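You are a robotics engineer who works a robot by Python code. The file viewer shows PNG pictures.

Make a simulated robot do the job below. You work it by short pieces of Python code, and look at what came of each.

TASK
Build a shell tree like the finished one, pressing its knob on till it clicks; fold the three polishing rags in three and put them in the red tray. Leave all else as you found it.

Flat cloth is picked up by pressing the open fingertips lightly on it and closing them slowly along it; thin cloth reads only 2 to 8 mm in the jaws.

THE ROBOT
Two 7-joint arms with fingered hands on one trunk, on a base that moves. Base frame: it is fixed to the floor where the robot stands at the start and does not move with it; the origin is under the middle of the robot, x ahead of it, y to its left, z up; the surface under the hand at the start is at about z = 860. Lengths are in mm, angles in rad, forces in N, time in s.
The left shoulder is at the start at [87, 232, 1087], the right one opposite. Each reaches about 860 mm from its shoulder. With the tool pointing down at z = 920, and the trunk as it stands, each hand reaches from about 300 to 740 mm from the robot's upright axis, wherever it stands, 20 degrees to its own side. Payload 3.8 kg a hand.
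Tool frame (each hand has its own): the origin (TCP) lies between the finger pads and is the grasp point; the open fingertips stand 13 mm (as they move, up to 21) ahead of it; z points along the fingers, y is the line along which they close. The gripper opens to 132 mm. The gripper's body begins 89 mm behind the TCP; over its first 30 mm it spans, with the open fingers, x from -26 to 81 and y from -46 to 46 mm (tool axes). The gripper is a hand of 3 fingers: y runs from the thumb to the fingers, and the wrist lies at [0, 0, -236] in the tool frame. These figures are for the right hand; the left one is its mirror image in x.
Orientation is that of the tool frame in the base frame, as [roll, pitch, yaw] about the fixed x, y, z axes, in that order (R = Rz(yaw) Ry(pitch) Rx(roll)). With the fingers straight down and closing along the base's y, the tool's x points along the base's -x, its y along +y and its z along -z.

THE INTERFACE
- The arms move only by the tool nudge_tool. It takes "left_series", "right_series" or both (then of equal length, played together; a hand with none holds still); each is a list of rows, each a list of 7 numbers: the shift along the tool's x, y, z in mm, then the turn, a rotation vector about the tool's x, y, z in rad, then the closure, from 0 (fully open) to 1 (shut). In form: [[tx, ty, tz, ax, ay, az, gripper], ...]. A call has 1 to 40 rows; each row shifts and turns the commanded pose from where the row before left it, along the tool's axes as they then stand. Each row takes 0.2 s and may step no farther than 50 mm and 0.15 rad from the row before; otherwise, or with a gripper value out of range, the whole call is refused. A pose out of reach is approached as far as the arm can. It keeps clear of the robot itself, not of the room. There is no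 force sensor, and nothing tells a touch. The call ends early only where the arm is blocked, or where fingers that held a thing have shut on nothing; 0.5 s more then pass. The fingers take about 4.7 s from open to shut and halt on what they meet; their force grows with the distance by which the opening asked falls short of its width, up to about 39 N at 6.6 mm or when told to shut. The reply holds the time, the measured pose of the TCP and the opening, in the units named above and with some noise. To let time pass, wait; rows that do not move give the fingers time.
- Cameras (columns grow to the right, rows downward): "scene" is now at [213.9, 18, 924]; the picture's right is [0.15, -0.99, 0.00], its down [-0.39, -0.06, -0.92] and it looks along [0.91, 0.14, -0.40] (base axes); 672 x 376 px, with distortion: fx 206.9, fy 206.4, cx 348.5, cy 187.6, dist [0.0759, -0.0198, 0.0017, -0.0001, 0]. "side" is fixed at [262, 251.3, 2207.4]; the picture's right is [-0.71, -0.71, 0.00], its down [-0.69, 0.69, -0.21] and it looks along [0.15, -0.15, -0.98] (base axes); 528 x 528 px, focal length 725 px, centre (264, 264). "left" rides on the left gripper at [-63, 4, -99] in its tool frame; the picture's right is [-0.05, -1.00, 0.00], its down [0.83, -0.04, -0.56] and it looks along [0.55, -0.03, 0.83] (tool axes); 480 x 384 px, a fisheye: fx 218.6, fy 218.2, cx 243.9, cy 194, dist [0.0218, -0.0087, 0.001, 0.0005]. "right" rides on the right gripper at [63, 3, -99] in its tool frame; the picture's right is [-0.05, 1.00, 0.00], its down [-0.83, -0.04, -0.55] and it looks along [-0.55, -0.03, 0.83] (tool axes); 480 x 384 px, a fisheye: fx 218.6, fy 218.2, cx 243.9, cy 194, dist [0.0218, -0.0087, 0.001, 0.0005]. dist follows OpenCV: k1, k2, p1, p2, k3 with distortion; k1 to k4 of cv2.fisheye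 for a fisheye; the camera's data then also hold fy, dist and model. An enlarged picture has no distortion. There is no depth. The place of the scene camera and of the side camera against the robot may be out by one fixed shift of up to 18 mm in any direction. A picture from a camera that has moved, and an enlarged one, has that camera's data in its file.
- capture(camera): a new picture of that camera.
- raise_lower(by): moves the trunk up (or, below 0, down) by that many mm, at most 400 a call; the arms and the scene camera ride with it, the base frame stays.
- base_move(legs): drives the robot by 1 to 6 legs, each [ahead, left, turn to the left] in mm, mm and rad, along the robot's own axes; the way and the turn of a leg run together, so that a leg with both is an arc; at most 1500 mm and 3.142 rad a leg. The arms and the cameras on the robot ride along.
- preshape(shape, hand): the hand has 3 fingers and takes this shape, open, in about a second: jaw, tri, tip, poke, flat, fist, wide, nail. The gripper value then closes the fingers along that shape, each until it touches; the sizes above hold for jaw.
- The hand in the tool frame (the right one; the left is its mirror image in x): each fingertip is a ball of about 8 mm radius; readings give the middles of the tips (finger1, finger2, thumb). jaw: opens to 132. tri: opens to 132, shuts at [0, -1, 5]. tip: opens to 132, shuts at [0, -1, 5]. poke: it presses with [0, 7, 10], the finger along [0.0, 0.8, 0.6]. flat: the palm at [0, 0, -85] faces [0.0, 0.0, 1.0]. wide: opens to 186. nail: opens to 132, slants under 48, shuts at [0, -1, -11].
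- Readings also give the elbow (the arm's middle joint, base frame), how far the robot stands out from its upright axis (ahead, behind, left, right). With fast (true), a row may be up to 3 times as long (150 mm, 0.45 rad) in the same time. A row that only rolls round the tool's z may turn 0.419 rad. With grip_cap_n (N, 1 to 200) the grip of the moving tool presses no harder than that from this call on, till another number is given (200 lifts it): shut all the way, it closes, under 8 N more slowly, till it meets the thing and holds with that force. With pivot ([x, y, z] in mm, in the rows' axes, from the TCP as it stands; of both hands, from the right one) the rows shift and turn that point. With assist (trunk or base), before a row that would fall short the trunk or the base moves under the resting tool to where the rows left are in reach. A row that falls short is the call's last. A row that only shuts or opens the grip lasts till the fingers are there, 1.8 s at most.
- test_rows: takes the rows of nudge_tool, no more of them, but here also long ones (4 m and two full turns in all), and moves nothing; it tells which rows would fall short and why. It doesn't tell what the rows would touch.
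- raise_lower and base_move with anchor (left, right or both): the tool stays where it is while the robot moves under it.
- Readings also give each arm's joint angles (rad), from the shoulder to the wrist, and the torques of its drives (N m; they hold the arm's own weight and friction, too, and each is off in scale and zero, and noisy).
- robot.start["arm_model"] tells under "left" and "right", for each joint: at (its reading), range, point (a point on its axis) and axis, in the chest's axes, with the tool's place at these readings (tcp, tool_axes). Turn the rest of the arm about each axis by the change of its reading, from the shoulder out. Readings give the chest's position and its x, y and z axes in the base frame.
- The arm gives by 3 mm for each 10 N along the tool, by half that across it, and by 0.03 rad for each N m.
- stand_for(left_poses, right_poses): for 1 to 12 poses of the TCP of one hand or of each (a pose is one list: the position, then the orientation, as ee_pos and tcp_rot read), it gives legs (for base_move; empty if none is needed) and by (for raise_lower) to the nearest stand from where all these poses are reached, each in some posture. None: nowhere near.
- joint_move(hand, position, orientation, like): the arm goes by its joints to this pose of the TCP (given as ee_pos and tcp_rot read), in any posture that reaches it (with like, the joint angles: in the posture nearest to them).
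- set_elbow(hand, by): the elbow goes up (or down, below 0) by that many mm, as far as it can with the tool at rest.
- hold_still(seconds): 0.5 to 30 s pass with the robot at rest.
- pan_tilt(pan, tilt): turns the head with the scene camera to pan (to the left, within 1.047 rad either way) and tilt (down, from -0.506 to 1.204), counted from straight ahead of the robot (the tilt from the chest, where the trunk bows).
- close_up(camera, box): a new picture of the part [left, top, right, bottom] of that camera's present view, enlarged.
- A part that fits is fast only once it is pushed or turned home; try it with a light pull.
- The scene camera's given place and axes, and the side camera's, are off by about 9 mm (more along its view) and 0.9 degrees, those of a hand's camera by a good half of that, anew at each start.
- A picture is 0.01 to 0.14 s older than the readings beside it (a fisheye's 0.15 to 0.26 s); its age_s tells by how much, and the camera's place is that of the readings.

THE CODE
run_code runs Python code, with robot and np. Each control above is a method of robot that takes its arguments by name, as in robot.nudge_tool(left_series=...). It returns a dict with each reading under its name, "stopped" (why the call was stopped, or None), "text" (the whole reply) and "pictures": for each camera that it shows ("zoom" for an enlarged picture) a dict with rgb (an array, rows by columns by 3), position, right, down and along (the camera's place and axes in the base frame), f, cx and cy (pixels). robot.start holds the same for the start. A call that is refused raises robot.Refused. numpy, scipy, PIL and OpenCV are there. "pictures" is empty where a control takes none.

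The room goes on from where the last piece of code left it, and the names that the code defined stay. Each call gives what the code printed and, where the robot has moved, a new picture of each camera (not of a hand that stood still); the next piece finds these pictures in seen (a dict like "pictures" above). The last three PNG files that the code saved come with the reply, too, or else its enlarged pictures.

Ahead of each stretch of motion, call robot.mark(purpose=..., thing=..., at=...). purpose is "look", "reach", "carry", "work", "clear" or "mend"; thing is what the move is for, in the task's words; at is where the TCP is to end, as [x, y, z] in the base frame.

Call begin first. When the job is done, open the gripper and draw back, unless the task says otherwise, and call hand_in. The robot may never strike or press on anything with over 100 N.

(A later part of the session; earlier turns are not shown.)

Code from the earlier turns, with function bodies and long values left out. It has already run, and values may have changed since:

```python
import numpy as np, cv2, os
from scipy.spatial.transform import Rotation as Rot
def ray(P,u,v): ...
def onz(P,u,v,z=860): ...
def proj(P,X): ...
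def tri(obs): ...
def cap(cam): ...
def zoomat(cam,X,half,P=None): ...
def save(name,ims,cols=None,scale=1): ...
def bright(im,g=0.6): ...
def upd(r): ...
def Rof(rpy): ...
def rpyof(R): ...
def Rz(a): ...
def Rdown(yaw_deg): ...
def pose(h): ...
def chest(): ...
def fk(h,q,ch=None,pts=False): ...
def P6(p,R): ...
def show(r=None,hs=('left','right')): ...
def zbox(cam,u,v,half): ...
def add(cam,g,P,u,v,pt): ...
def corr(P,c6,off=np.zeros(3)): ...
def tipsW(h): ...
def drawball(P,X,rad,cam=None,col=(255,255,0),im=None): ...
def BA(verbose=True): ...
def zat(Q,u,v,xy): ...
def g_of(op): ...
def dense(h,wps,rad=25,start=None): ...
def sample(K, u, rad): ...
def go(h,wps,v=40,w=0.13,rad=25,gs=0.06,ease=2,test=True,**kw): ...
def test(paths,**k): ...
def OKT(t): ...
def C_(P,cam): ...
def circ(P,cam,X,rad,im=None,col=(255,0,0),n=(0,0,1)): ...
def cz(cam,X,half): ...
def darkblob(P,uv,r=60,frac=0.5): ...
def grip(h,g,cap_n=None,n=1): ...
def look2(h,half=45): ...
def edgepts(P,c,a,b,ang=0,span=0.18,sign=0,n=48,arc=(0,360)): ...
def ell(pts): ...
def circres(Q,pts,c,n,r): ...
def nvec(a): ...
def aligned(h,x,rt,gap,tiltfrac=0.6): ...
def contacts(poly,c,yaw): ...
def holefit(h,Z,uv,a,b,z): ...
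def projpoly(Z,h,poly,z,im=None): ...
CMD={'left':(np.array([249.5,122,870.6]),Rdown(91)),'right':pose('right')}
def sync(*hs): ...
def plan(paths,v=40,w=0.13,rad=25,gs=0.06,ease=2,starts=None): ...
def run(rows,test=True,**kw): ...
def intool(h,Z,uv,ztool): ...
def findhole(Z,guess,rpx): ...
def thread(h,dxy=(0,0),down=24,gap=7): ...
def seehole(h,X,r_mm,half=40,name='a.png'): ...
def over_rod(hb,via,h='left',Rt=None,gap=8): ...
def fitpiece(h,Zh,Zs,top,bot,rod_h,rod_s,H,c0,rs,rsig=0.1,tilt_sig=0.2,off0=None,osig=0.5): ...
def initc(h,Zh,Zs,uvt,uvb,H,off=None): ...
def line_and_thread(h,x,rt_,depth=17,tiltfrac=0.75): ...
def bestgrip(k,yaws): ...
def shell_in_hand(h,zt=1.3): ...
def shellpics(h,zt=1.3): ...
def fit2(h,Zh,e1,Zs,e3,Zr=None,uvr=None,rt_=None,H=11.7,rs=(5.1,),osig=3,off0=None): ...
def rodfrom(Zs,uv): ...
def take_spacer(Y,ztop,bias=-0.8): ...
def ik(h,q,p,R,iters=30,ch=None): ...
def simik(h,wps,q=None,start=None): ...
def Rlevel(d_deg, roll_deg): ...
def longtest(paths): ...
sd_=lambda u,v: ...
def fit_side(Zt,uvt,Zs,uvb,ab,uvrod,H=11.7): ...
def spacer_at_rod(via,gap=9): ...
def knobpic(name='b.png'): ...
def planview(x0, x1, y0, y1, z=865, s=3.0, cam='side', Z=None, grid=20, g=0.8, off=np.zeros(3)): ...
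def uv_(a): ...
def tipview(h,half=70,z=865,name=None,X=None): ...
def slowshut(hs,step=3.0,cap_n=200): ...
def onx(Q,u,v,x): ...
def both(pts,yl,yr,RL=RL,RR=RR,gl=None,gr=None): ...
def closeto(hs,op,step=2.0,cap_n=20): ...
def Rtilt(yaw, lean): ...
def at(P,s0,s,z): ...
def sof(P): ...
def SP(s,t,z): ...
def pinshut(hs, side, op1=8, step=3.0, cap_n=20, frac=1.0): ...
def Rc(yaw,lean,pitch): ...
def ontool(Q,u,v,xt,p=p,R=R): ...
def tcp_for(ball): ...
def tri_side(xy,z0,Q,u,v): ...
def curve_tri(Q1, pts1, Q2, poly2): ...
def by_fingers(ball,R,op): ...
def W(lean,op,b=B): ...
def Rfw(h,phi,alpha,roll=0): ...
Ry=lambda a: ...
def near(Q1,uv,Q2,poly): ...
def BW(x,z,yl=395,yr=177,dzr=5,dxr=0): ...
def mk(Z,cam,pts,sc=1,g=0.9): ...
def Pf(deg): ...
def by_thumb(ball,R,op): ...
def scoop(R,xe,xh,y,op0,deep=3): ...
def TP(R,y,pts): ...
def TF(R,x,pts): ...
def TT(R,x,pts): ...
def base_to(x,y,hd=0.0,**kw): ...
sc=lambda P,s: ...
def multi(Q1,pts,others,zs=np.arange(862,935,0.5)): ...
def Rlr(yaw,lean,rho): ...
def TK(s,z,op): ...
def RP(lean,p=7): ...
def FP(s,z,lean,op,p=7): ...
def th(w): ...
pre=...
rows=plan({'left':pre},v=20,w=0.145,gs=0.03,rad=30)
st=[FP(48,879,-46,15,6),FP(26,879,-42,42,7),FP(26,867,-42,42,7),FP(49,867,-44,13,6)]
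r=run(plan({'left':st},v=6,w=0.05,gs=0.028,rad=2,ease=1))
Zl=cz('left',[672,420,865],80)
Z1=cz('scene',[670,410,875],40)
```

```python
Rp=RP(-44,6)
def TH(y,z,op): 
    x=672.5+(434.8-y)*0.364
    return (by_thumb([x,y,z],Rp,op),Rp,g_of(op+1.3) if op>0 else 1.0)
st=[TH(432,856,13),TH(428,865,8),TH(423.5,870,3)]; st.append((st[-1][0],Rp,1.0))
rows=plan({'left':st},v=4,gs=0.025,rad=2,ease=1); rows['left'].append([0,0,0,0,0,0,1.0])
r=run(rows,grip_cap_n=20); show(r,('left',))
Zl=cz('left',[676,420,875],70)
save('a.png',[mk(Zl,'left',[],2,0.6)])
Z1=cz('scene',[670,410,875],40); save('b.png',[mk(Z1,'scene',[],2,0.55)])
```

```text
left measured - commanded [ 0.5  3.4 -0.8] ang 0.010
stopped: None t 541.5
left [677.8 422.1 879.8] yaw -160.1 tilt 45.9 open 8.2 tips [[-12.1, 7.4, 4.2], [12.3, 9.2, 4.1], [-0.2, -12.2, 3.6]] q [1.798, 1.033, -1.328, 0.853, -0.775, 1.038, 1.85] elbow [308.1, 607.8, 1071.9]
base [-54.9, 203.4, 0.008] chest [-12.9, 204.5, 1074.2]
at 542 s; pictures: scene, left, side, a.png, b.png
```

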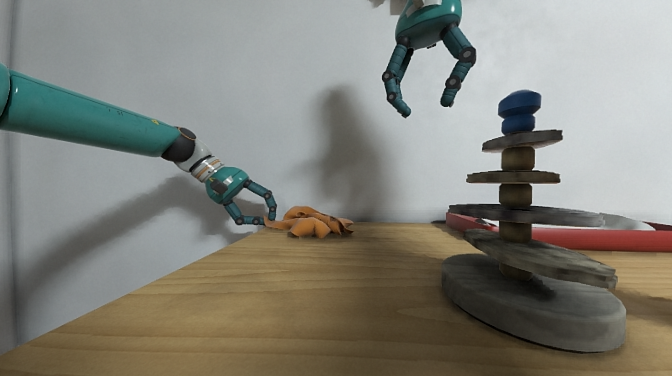

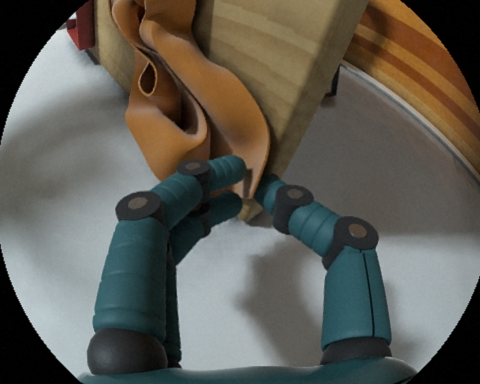

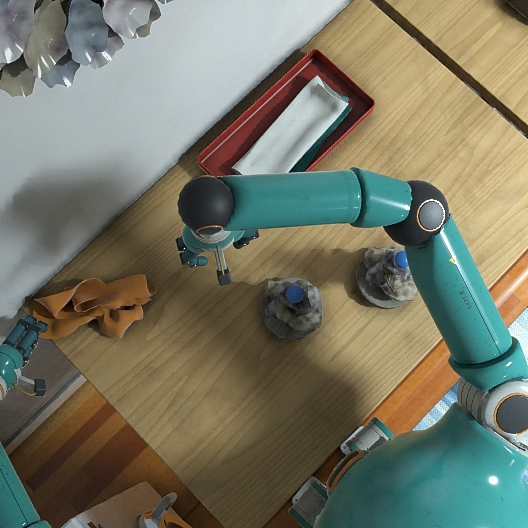

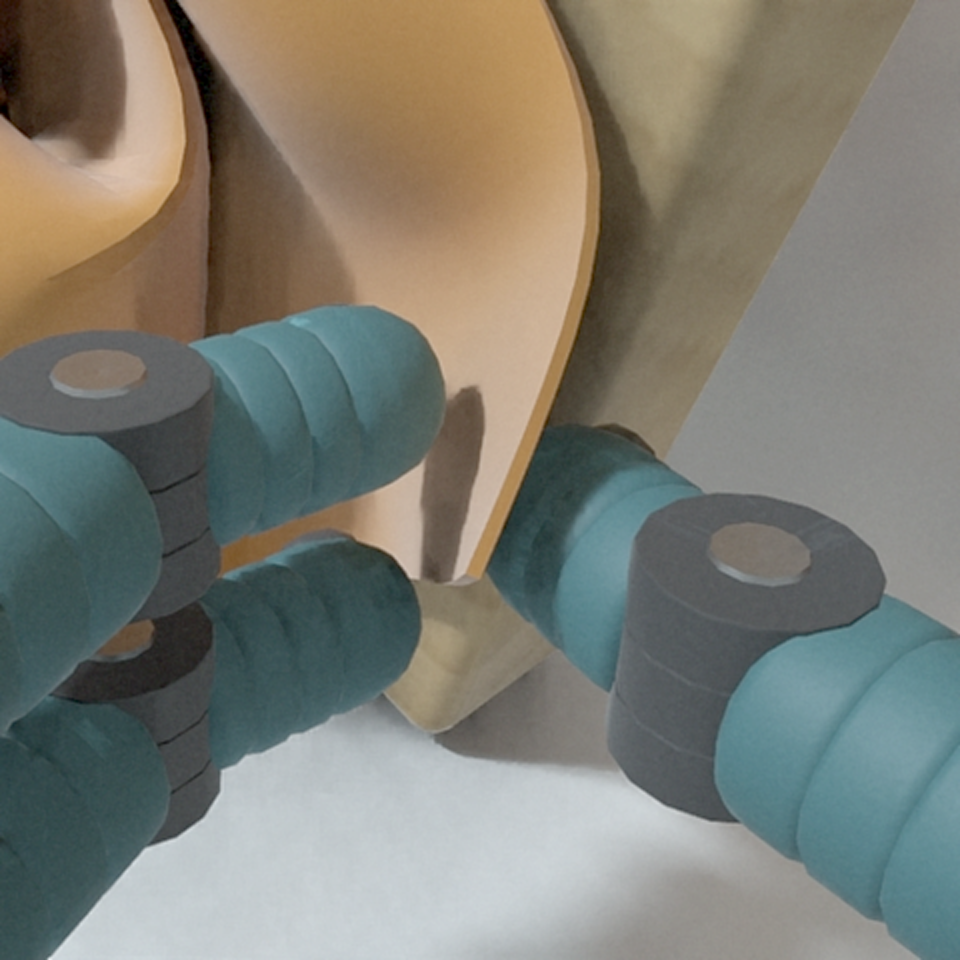

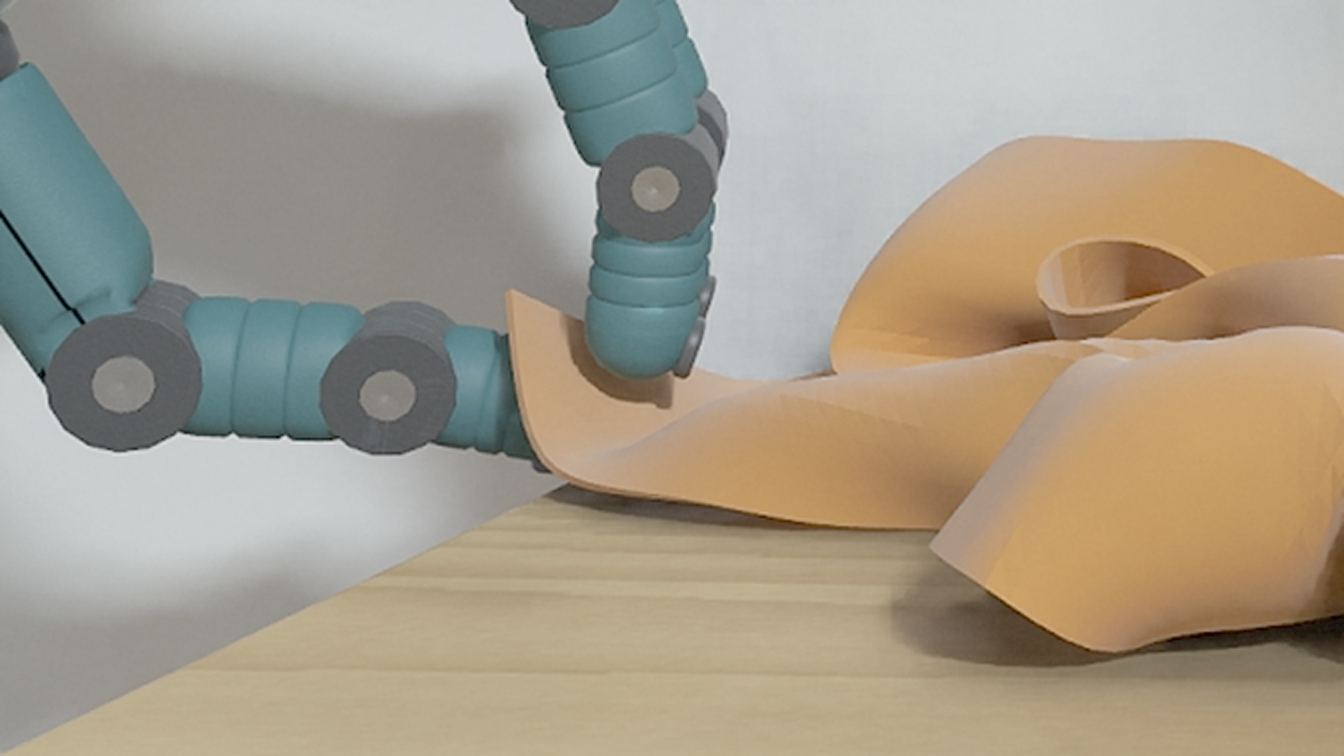

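```python
print(r['text'][-400:])
p0=pose('left')[0]
st=[(p0+[-0.5,0.5,5],Rp,1.0),(p0+[-1,-4,5.5],Rp,1.0)]
rows=plan({'left':st},v=3,gs=0.025,rad=1,ease=1); rows['left'].append([0,0,0,0,0,0,1.0])
r=run(rows,grip_cap_n=20); show(r,('left',))
Zl=cz('left',[676,420,880],70)
save('a.png',[mk(Zl,'left',[],2,0.6)])
Z1=cz('scene',[670,410,880],40); save('b.png',[mk(Z1,'scene',[],2,0.55)])
```

```text
.02, 0.48]
right_elbow: [317.2, -101.1, 1228.9]
left joints allow a turn about the tool's z of: [4.887, -1.222]
trunk travel left (down, up): [-375.0, 107.0]
robot x, y, heading: [-54.9, 203.4, 0.008]
stands out: [760.0, 280.0, 470.0, 380.0]
chest position: [-12.9, 204.5, 1074.2]
chest axes: [[0.8928, 0.0064, -0.4504], [-0.0075, 1.0, -0.0005], [0.4504, 0.0038, 0.8928]]
head pan, tilt: [0.052, 0.0]
stopped: None t 545.8
left [677.8 417.8 885.7] yaw -160.2 tilt 46.3 open 0.0 tips [[-12.6, 5.8, 3.8], [11.9, 3.9, 3.4], [-0.1, -3.1, 2.3]] q [1.805, 1.035, -1.325, 0.862, -0.773, 1.038, 1.857] elbow [307.8, 608.1, 1074.1]
base [-54.9, 203.4, 0.008] chest [-12.9, 203.9, 1074.2]
at 546 s; pictures: scene, left, side, a.png, b.png
```

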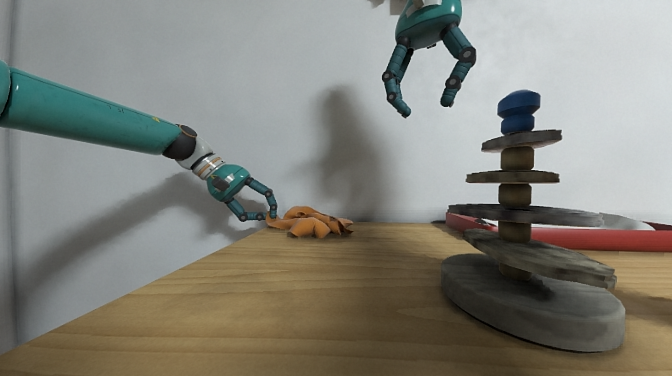

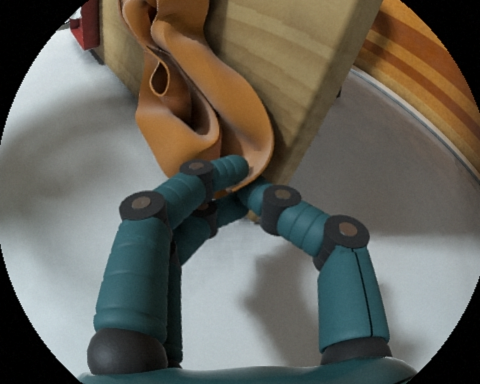

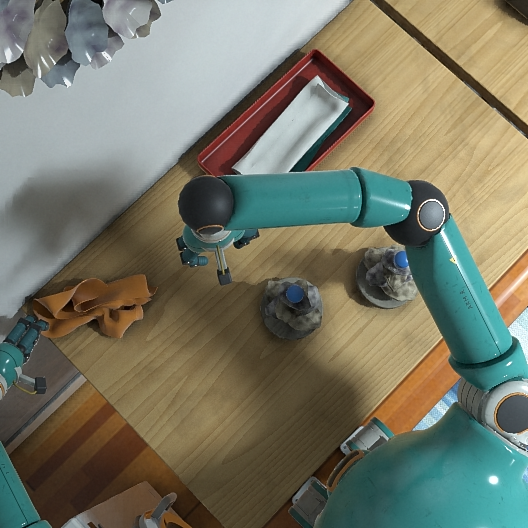

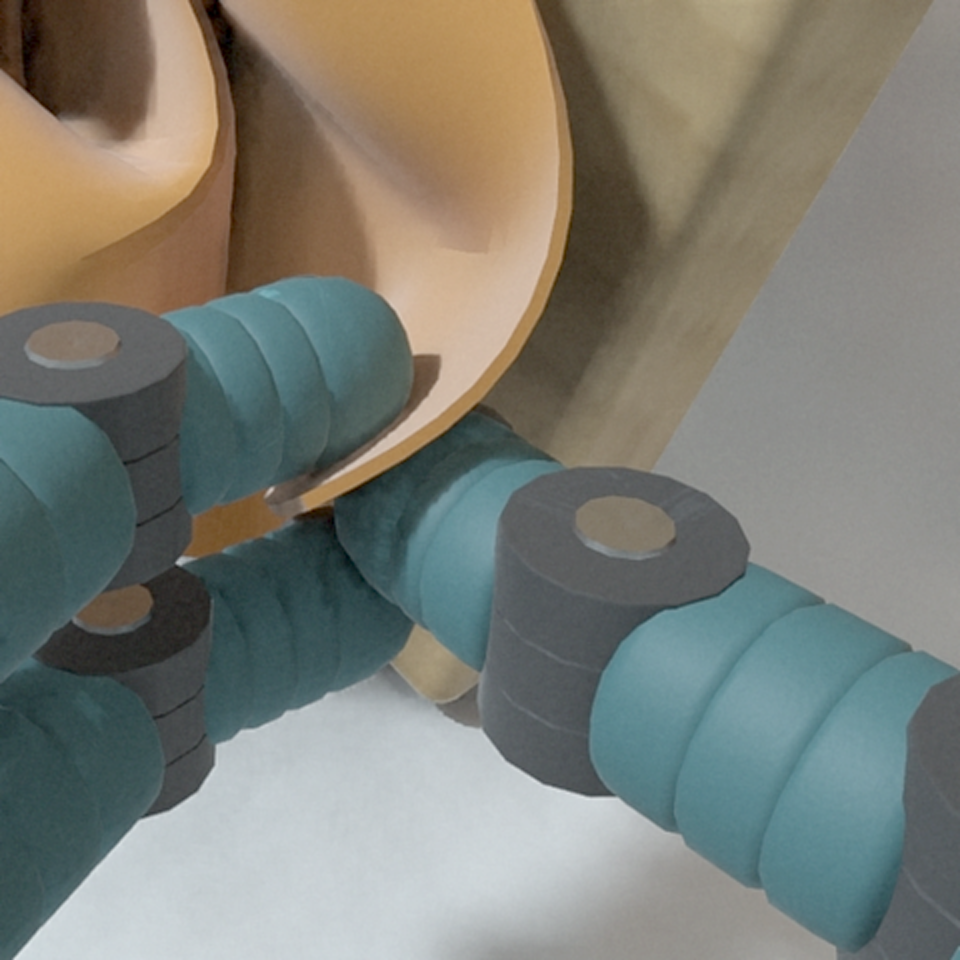

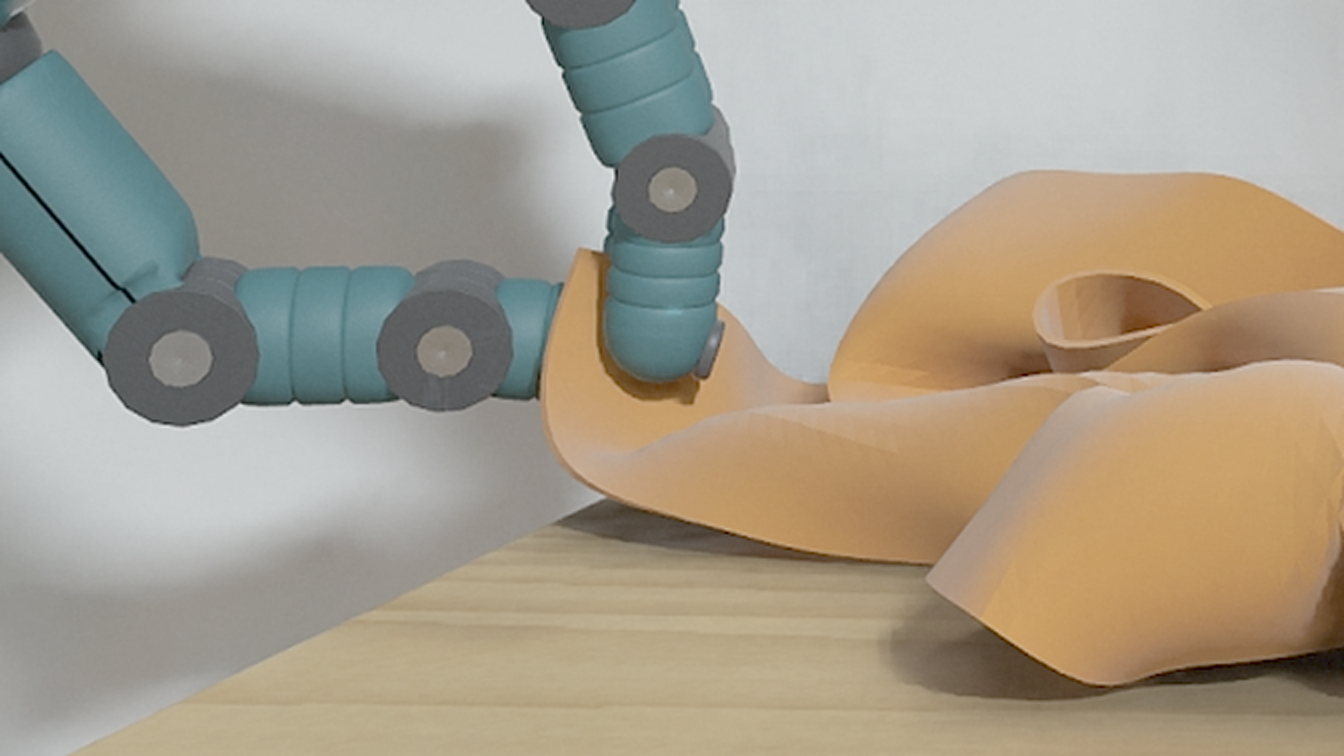

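```python
robot.mark(purpose='carry',thing='orange polishing rag: lift it to hang open',at=[450,350,1300])
Rh=Rfw('left',-90,55,180)
print(np.degrees(Rot.from_matrix(Rp.T@Rh).magnitude()), Rh)
wl=[(np.array([655,385,945.]),RP(-38,6),1.0),(np.array([585,335,1090.]),Rc(175,-30,12),1.0),(np.array([450,350,1300.]),Rh,1.0)]
longtest({'left':wl}); simik('left',wl)
```

```text
103.17371266748339 [[ 0.  -1.   0. ]
 [-0.8 -0.  -0.6]
 [ 0.6  0.  -0.8]]
every row is in reach
left fingertips at the last pose, as now bent (base frame): [[444.0, 356.0, 1290.0], [446.0, 337.0, 1304.0], [454.0, 348.0, 1298.0]]
   [1.99, 1.11, -1.43, 1.08, -0.9, 1.04, 2.15] err 0.000 elbow [ 301.3  613.3 1124.7]
   [2.3, 1.06, -1.4, 1.1, -0.95, 1.43, 2.02] err 0.000 elbow [ 297.1  580.8 1203.9]
   [2.59, 1.07, -1.15, 0.91, -0.83, 1.95, 0.86] err 0.000 elbow [ 257.8  568.1 1279.7]
at 546 s; pictures: scene, side
```

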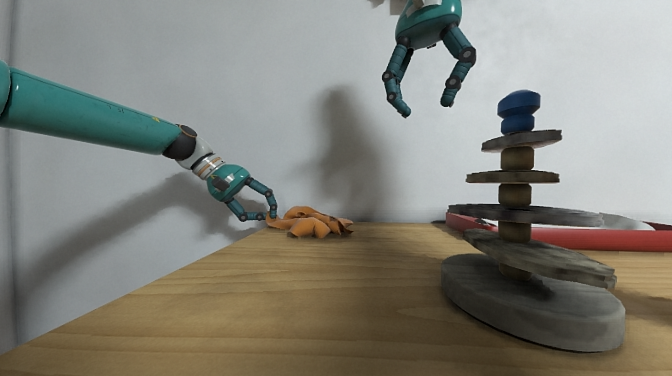

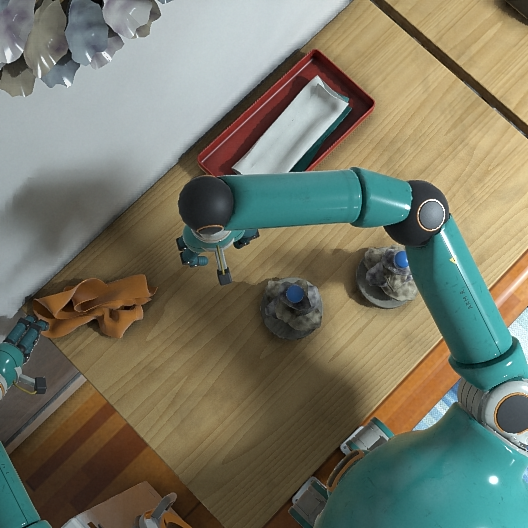

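```python
Rh=Rfw('left',-90,50,180); wl[-1]=(np.array([460,350,1295.]),Rh,1.0)
r=run(plan({'left':wl},v=18,w=0.1,rad=40,ease=3),grip_cap_n=20); show(r,('left',))
Zs=cz('scene',[460,340,1100],170); save('a.png',[bright(Zs,0.7)],1,1.6)
Zt=cz('side',[460,330,1100],70); save('b.png',[bright(Zt,0.7)],1,1.7)
```

```text
stopped: None t 552.4
left [ 459.7  348.6 1294.8] yaw 90.2 tilt 39.7 open 0.0 tips [[-12.1, 3.8, 4.1], [12.7, 2.6, 3.2], [-0.4, -1.4, 1.6]] q [2.525, 1.093, -1.091, 0.93, -0.817, 1.89, 0.862] elbow [262.8, 578.1, 1265.1]
base [-54.9, 203.4, 0.008] chest [-12.8, 204.0, 1073.9]
at 553 s; pictures: scene, left, side, a.png, b.png
```

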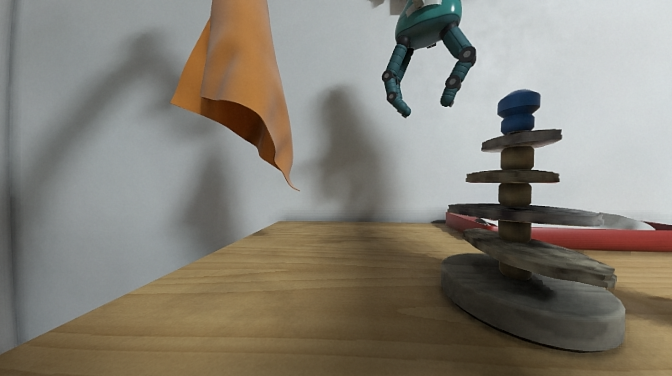

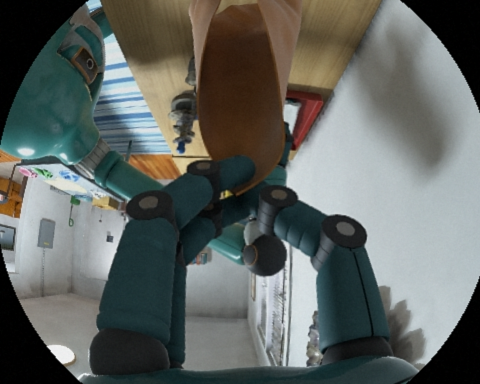

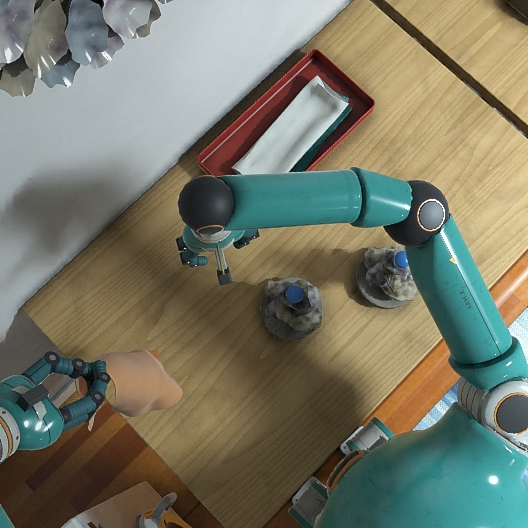

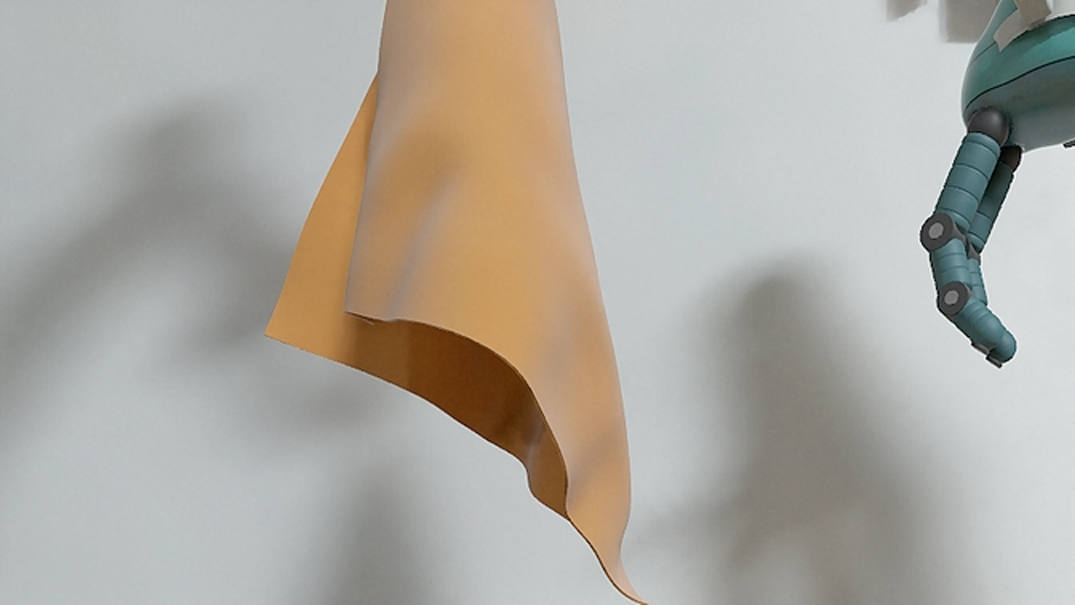

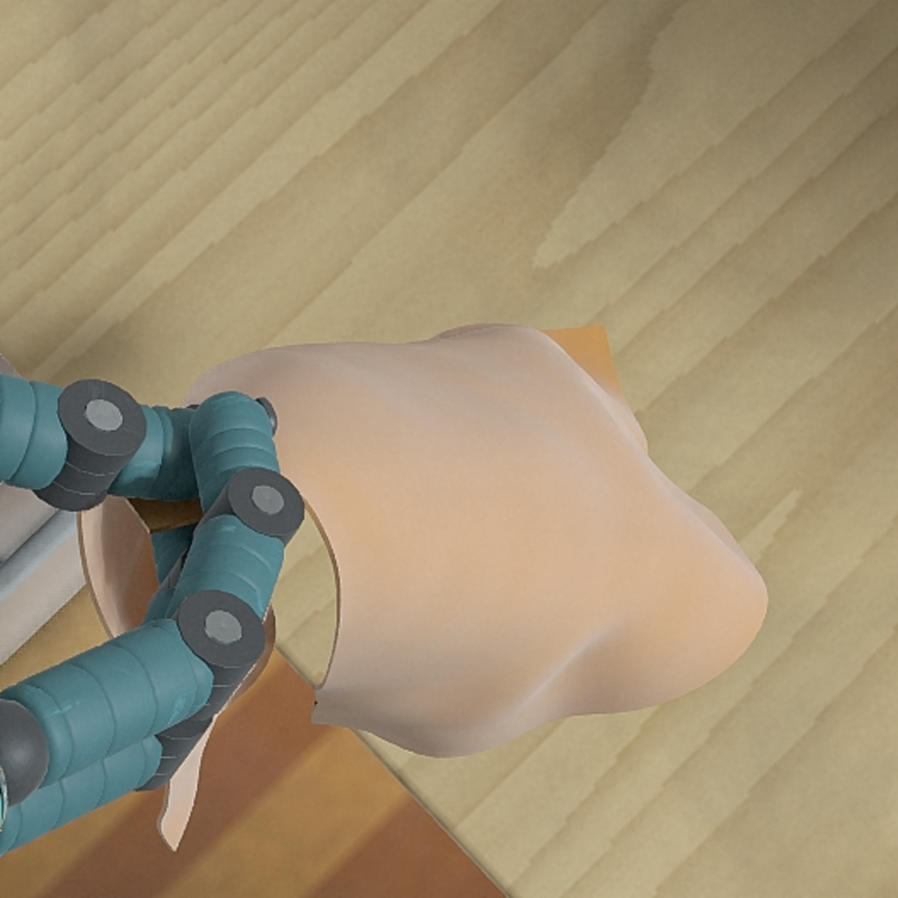

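```python
Qs=C_(Zs,'scene'); Qt=C_(Zt,'side')
C1,e=tri([(Qs,266/1.6,335/1.6),(Qt,175/1.7,850/1.7)]); print('C1',C1,e)
C2,e=tri([(Qs,346/1.6,311/1.6),(Qt,313/1.7,722/1.7)]); print('C2',C2,e)
def Rpt(psi,az,tilt):  # hand of yaw psi, tipped by tilt so that the fingers point toward azimuth az
    ax=np.array([np.sin(np.radians(az)),-np.cos(np.radians(az)),0]); return Rot.from_rotvec(ax*np.radians(tilt)).as_matrix()@Rdown(psi)
print(np.round(Rpt(90,-90,40)-Rh,3))
for P in ([430,340,1260],[400,330,1240],[470,340,1260]):
  for az,t in ((-90,10),(-45,15),(0,15),(0,25),(-45,25),(-90,25)):
    wl=[((np.array(P)+CMD['left'][0])/2,Rpt(5,-80,28),1.0),(np.array(P,float),Rpt(-80,az,t),1.0)]
    K=dense('left',wl,start=CMD['left'])
    rows=[[float(v) for v in a[1].T@(b[0]-a[0])]+[float(v) for v in Rot.from_matrix(a[1].T@b[1]).as_rotvec()]+[1.0] for a,b in zip(K,K[1:])]
    print(P,az,t,robot.test_rows(left_series=rows)['text'].split('\n')[0][:130])
```

```text
C1 [ 444.5  440.8 1065.7] [3.2, 3.2]
C2 [ 440.1  399.2 1072.1] [0.3, 0.3]
[[-0.  0. -0.]
 [-0.  0.  0.]
 [ 0. -0. -0.]]
[430, 340, 1260] -90 10 every row is in reach
[430, 340, 1260] -45 15 every row is in reach
[430, 340, 1260] 0 15 every row is in reach
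[430, 340, 1260] 0 25 every row is in reach
[430, 340, 1260] -45 25 every row is in reach
[430, 340, 1260] -90 25 every row is in reach
[400, 330, 1240] -90 10 every row is in reach
[400, 330, 1240] -45 15 every row is in reach
[400, 330, 1240] 0 15 every row is in reach
[400, 330, 1240] 0 25 every row is in reach
[400, 330, 1240] -45 25 every row is in reach
[400, 330, 1240] -90 25 every row is in reach
[470, 340, 1260] -90 10 every row is in reach
[470, 340, 1260] -45 15 every row is in reach
[470, 340, 1260] 0 15 every row is in reach
[470, 340, 1260] 0 25 every row is in reach
[470, 340, 1260] -45 25 every row is in reach
[470, 340, 1260] -90 25 every row is in reach
at 556 s; pictures: scene, side
```

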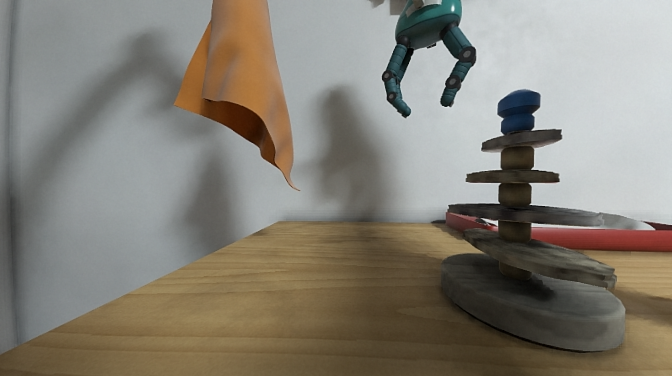

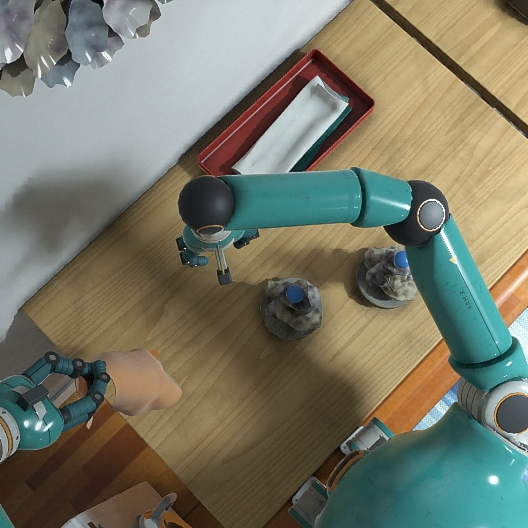

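```python
robot.mark(purpose='carry',thing='orange polishing rag to the folding place',at=[190,375,1265])
r=base_to(-300,206); show(r)
for P in ([190,375,1265],[170,375,1265]):
  for az,t in ((0,0),(60,10),(30,15),(0,12),(90,8)):
    wl=[((np.array(P)+CMD['left'][0])/2,Rpt(5,-80,18),1.0),(np.array(P,float),Rpt(-80,az,t),1.0)]
    K=dense('left',wl,start=CMD['left'])
    rows=[[float(v) for v in a[1].T@(b[0]-a[0])]+[float(v) for v in Rot.from_matrix(a[1].T@b[1]).as_rotvec()]+[1.0] for a,b in zip(K,K[1:])]
    print(P,az,t,robot.test_rows(left_series=rows)['text'].split('\n')[0][:130])
```

```text
stopped: None t 558.1
left [ 216.5  345.5 1294.9] yaw 89.1 tilt 39.7 open 0.0 tips [[-12.1, 3.8, 4.1], [12.7, 2.6, 3.2], [-0.4, -1.4, 1.6]] q [2.525, 1.087, -1.091, 0.922, -0.817, 1.895, 0.855] elbow [23.1, 576.1, 1264.9]
right [ 258.5  105.7 1089. ] yaw -29.5 tilt 0.2 open 43.9 tips [[11.2, 30.7, 5.7], [-12.2, 30.2, 6.2], [-0.2, -30.9, 3.9]] q [2.407, 0.857, -1.351, 1.199, 1.934, -1.869, -0.129] elbow [68.0, -103.0, 1229.2]
base [-298.4, 204.4, -0.005] chest [-258.0, 206.4, 1073.9]
[190, 375, 1265] 0 0 left hand would fall short: row 2 (row 2: joint 1, 6 at its end (1 is at the shoulder); short by 8.0 mm and 0.559 rad; the last po
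[190, 375, 1265] 60 10 left hand would fall short: row 2 (row 2: joint 1, 6 at its end (1 is at the shoulder); short by 13.0 mm and 0.908 rad; the last p
[190, 375, 1265] 30 15 every row is in reach
[190, 375, 1265] 0 12 every row is in reach
[190, 375, 1265] 90 8 left hand would fall short: row 2 (row 2: joint 1, 6 at its end (1 is at the shoulder); short by 13.0 mm and 0.908 rad; the last p
[170, 375, 1265] 0 0 left hand would fall short: row 2 (row 2: joint 1, 6 at its end (1 is at the shoulder); short by 12.0 mm and 0.611 rad; the last p
[170, 375, 1265] 60 10 left hand would fall short: row 2 (row 2: joint 1, 6 at its end (1 is at the shoulder); short by 18.0 mm and 0.96 rad; the last po
[170, 375, 1265] 30 15 every row is in reach
[170, 375, 1265] 0 12 every row is in reach
[170, 375, 1265] 90 8 left hand would fall short: row 2 (row 2: joint 1, 6 at its end (1 is at the shoulder); short by 19.0 mm and 0.977 rad; the last p
at 558 s; pictures: scene, right, left, side
```

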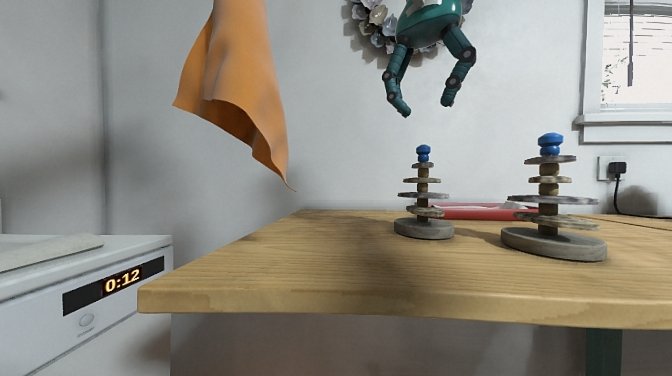

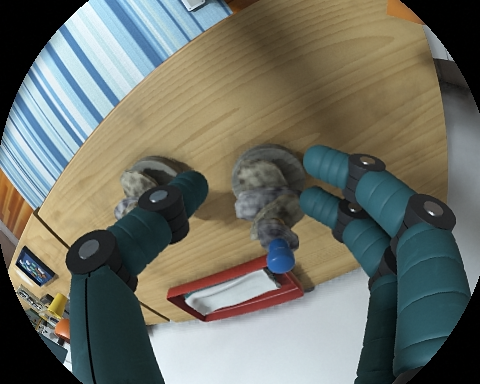

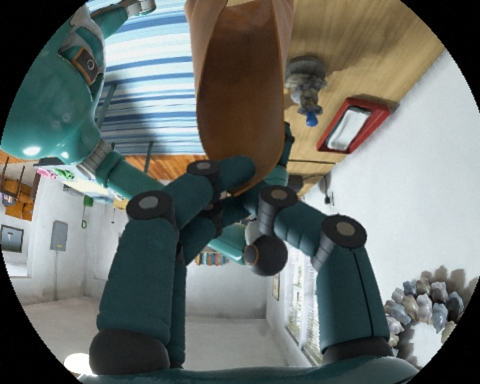

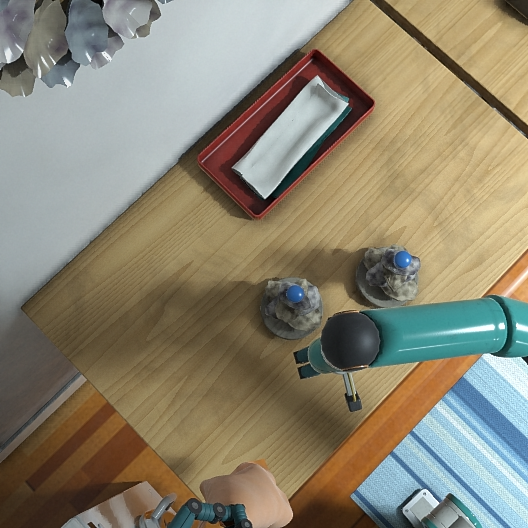

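```python
robot.mark(purpose='work',thing='orange polishing rag: turn its free corner to the right hand',at=[195,365,1265])
wl=[(np.array([205,355,1278.]),Rpt(5,-85,26),1.0),(np.array([195,365,1265.]),Rpt(-80,15,17),1.0)]
longtest({'left':wl})
r=run(plan({'left':wl},v=15,w=0.12,ease=3),grip_cap_n=20); show(r,('left',))
Zs=cz('scene',[195,345,1070],190); save('a.png',[bright(Zs,0.7)],1,1.6)
Zt=cz('side',[215,310,1060],62); save('b.png',[bright(Zt,0.7)],1,1.7)
Zr=cap('right'); save('c.png',[bright(Zr,0.7),bright(cap('left'),0.7)],2,1.9)
```

```text
every row is in reach
left fingertips at the last pose, as now bent (base frame): [[202.0, 354.0, 1262.0], [195.0, 377.0, 1263.0], [193.0, 365.0, 1262.0]]
stopped: None t 564.6
left [ 194.3  364.8 1264.4] yaw -79.9 tilt 16.8 open 0.0 tips [[-11.8, 3.2, 3.7], [12.3, 2.4, 2.5], [-0.3, -0.9, 0.4]] q [2.876, 1.037, -1.548, 1.285, -1.141, 1.967, -2.089] elbow [-22.9, 548.1, 1330.9]
base [-298.6, 204.4, -0.005] chest [-258.5, 206.5, 1074.0]
at 565 s; pictures: scene, left, side, a.png, b.png, c.png
```

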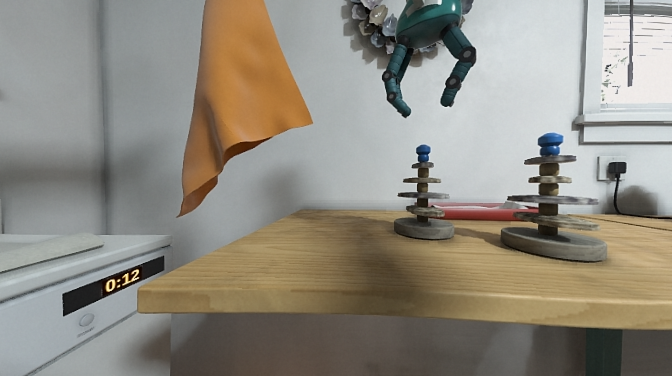

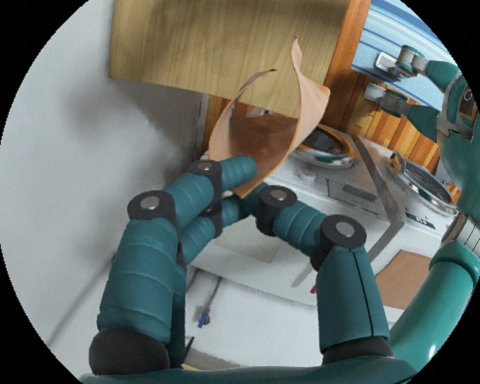

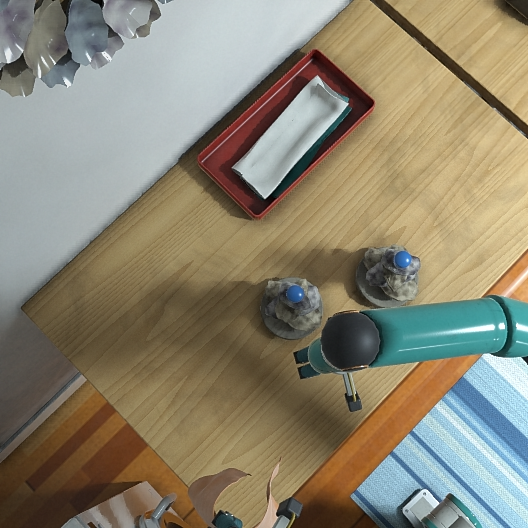

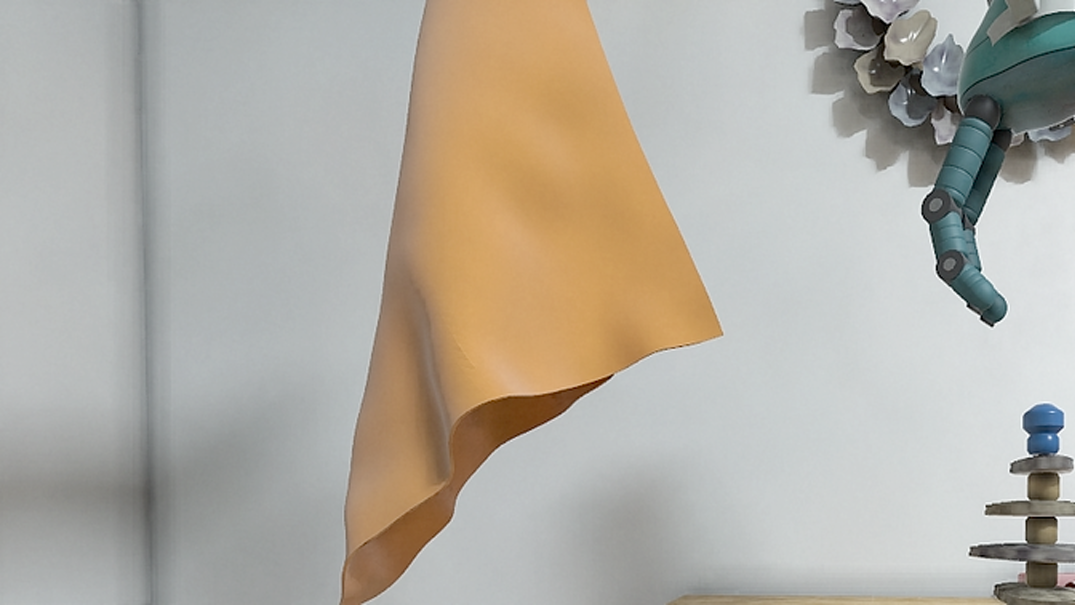

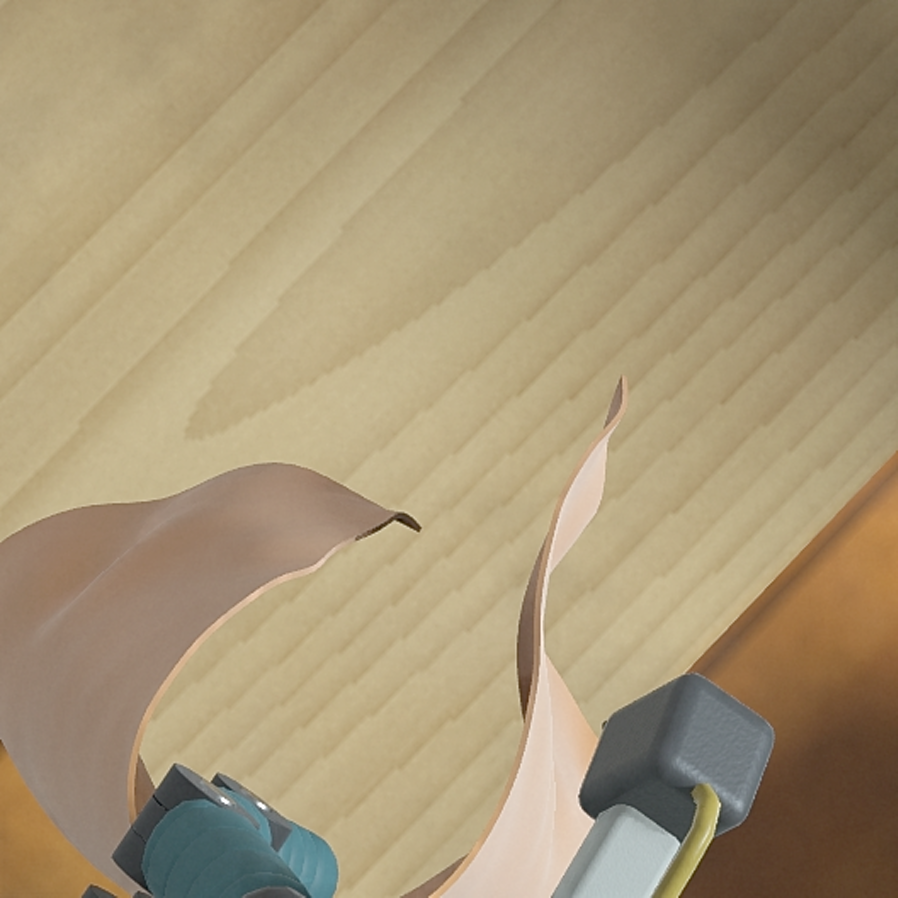

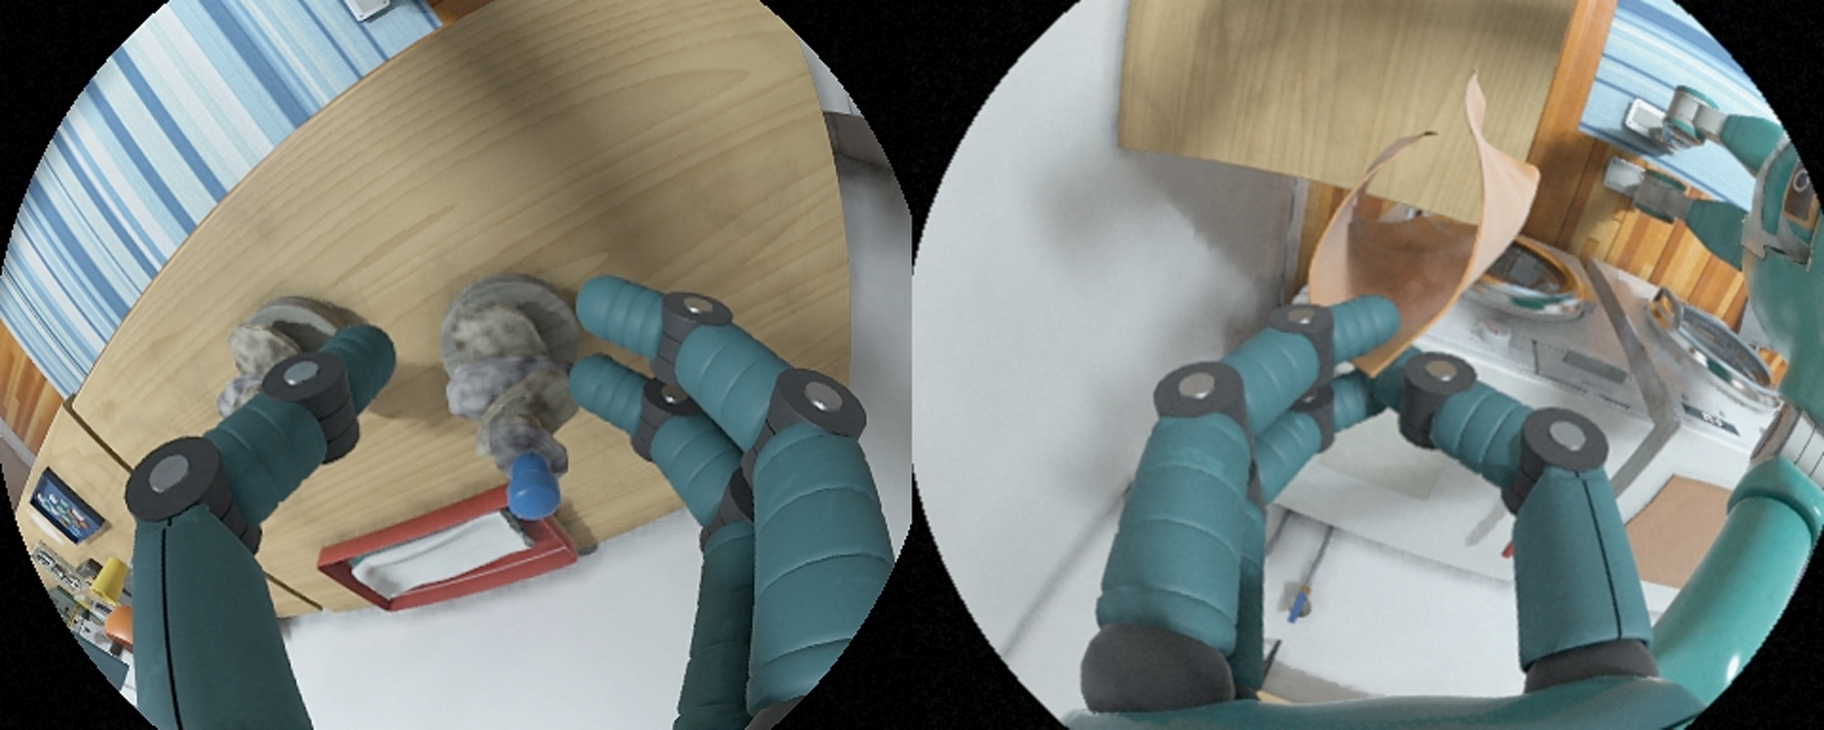

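```python
Qs=C_(Zs,'scene'); Qt=C_(Zt,'side')
C1,e=tri([(Qs,722/1.6,335/1.6),(Qt,623/1.7,377/1.7)]); print('C1',C1,e)
for uv in [(605,440),(570,490),(545,560)]: print(onz(Qt,uv[0]/1.7,uv[1]/1.7,C1[2]+15))
for uv in [(700,280),(650,352)]: print(onx(Qs,uv[0]/1.6,uv[1]/1.6,C1[0]-6))
RE=Rfw('right',110,14); pre=C1-62*RE[:,2]+np.array([0,0,12])
wr=[(np.array([245,170,1085.]),Rfw('right',125,50),g_of(44)),(pre,RE,g_of(42))]
longtest({'right':wr+[(C1+20*RE[:,2]+[0,0,14],RE,g_of(36))]}); simik('right',wr+[(C1+20*RE[:,2]+[0,0,14],RE,g_of(36))]); print(pre,pre-236*RE[:,2])
```

```text
C1 [ 210.1  261.5 1049.5] [0.8, 0.8]
[ 204.2  273.7 1064.5]
[ 202.3  286.  1064.5]
[ 196.1  299.6 1064.5]
[ 204.1  269.3 1072. ]
[ 204.1  291.9 1040.3]
every row is in reach
right fingertips at the last pose, as now bent (base frame): [[229.0, 297.0, 1069.0], [231.0, 293.0, 1046.0], [173.0, 273.0, 1058.0]]
   [2.19, 0.8, -1.16, 0.94, 2.35, -1.79, 0.25] err 0.000 elbow [  90.7 -101.5 1168.3]
   [1.73, 0.93, -0.84, 1.32, 2.61, -1.3, 0.38] err 0.000 elbow [  73.7 -177.2 1054.6]
   [1.75, 0.84, -0.91, 1.44, 2.56, -1.1, 0.43] err 0.000 elbow [  85.3 -150.4 1046.9]
[ 230.6  205.  1076.5] [ 309.   -10.2 1133.6]
at 566 s; pictures: scene, side
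```

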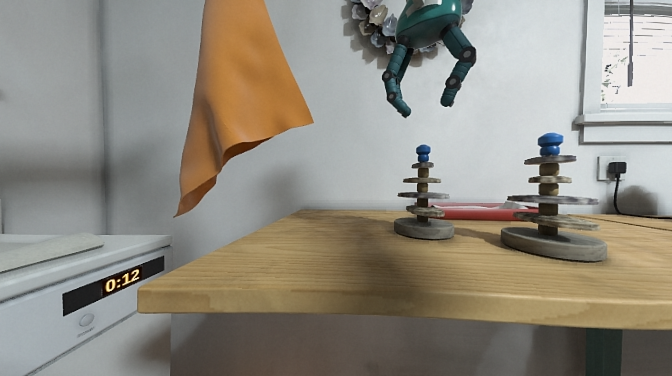

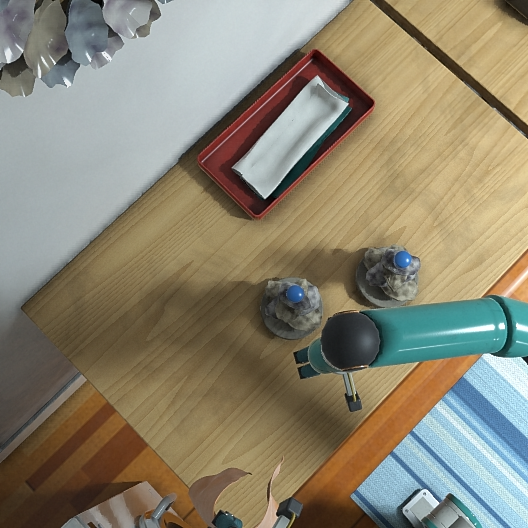

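```python
RE=Rfw('right',110,25); Pb=C1+np.array([-7,20,10.]); pre=Pb-62*RE[:,2]
wr=[(pre,RE,g_of(42))]
longtest({'right':wr+[(Pb-5*RE[:,2],RE,g_of(36))]}); simik('right',wr+[(Pb-5*RE[:,2],RE,g_of(36))])
robot.mark(purpose='reach',thing='second corner of the orange polishing rag',at=[float(v) for v in Pb])
r=run(plan({'right':wr},v=16,w=0.13)); show(r,('right',))
Zs=cz('scene',Pb,70); Zt=cz('side',Pb,44); Zr=cz('right',Pb,70)
save('a.png',[bright(Zs,0.7)],1,2); save('b.png',[bright(Zt,0.8)],1,1.7); save('c.png',[bright(Zr,0.7)],1,2)
```

```text
every row is in reach
right fingertips at the last pose, as now bent (base frame): [[230.0, 297.0, 1071.0], [233.0, 288.0, 1049.0], [174.0, 270.0, 1060.0]]
   [1.89, 0.93, -0.95, 1.34, 2.51, -1.3, 0.5] err 0.000 elbow [  81.6 -161.7 1096.6]
   [1.89, 0.86, -1.0, 1.42, 2.47, -1.16, 0.53] err 0.000 elbow [  89.4 -144.  1087.1]
stopped: None t 568.8
right [ 221.9  228.9 1086. ] yaw -69.8 tilt 65.1 open 42.2 tips [[12.4, 28.9, 5.2], [-12.3, 28.9, 5.0], [-0.2, -30.9, 3.9]] q [1.881, 0.92, -0.929, 1.342, 2.501, -1.306, 0.506] elbow [81.9, -160.9, 1094.0]
base [-298.6, 204.4, -0.005] chest [-258.5, 206.4, 1074.1]
at 569 s; pictures: scene, right, side, a.png, b.png, c.png
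```

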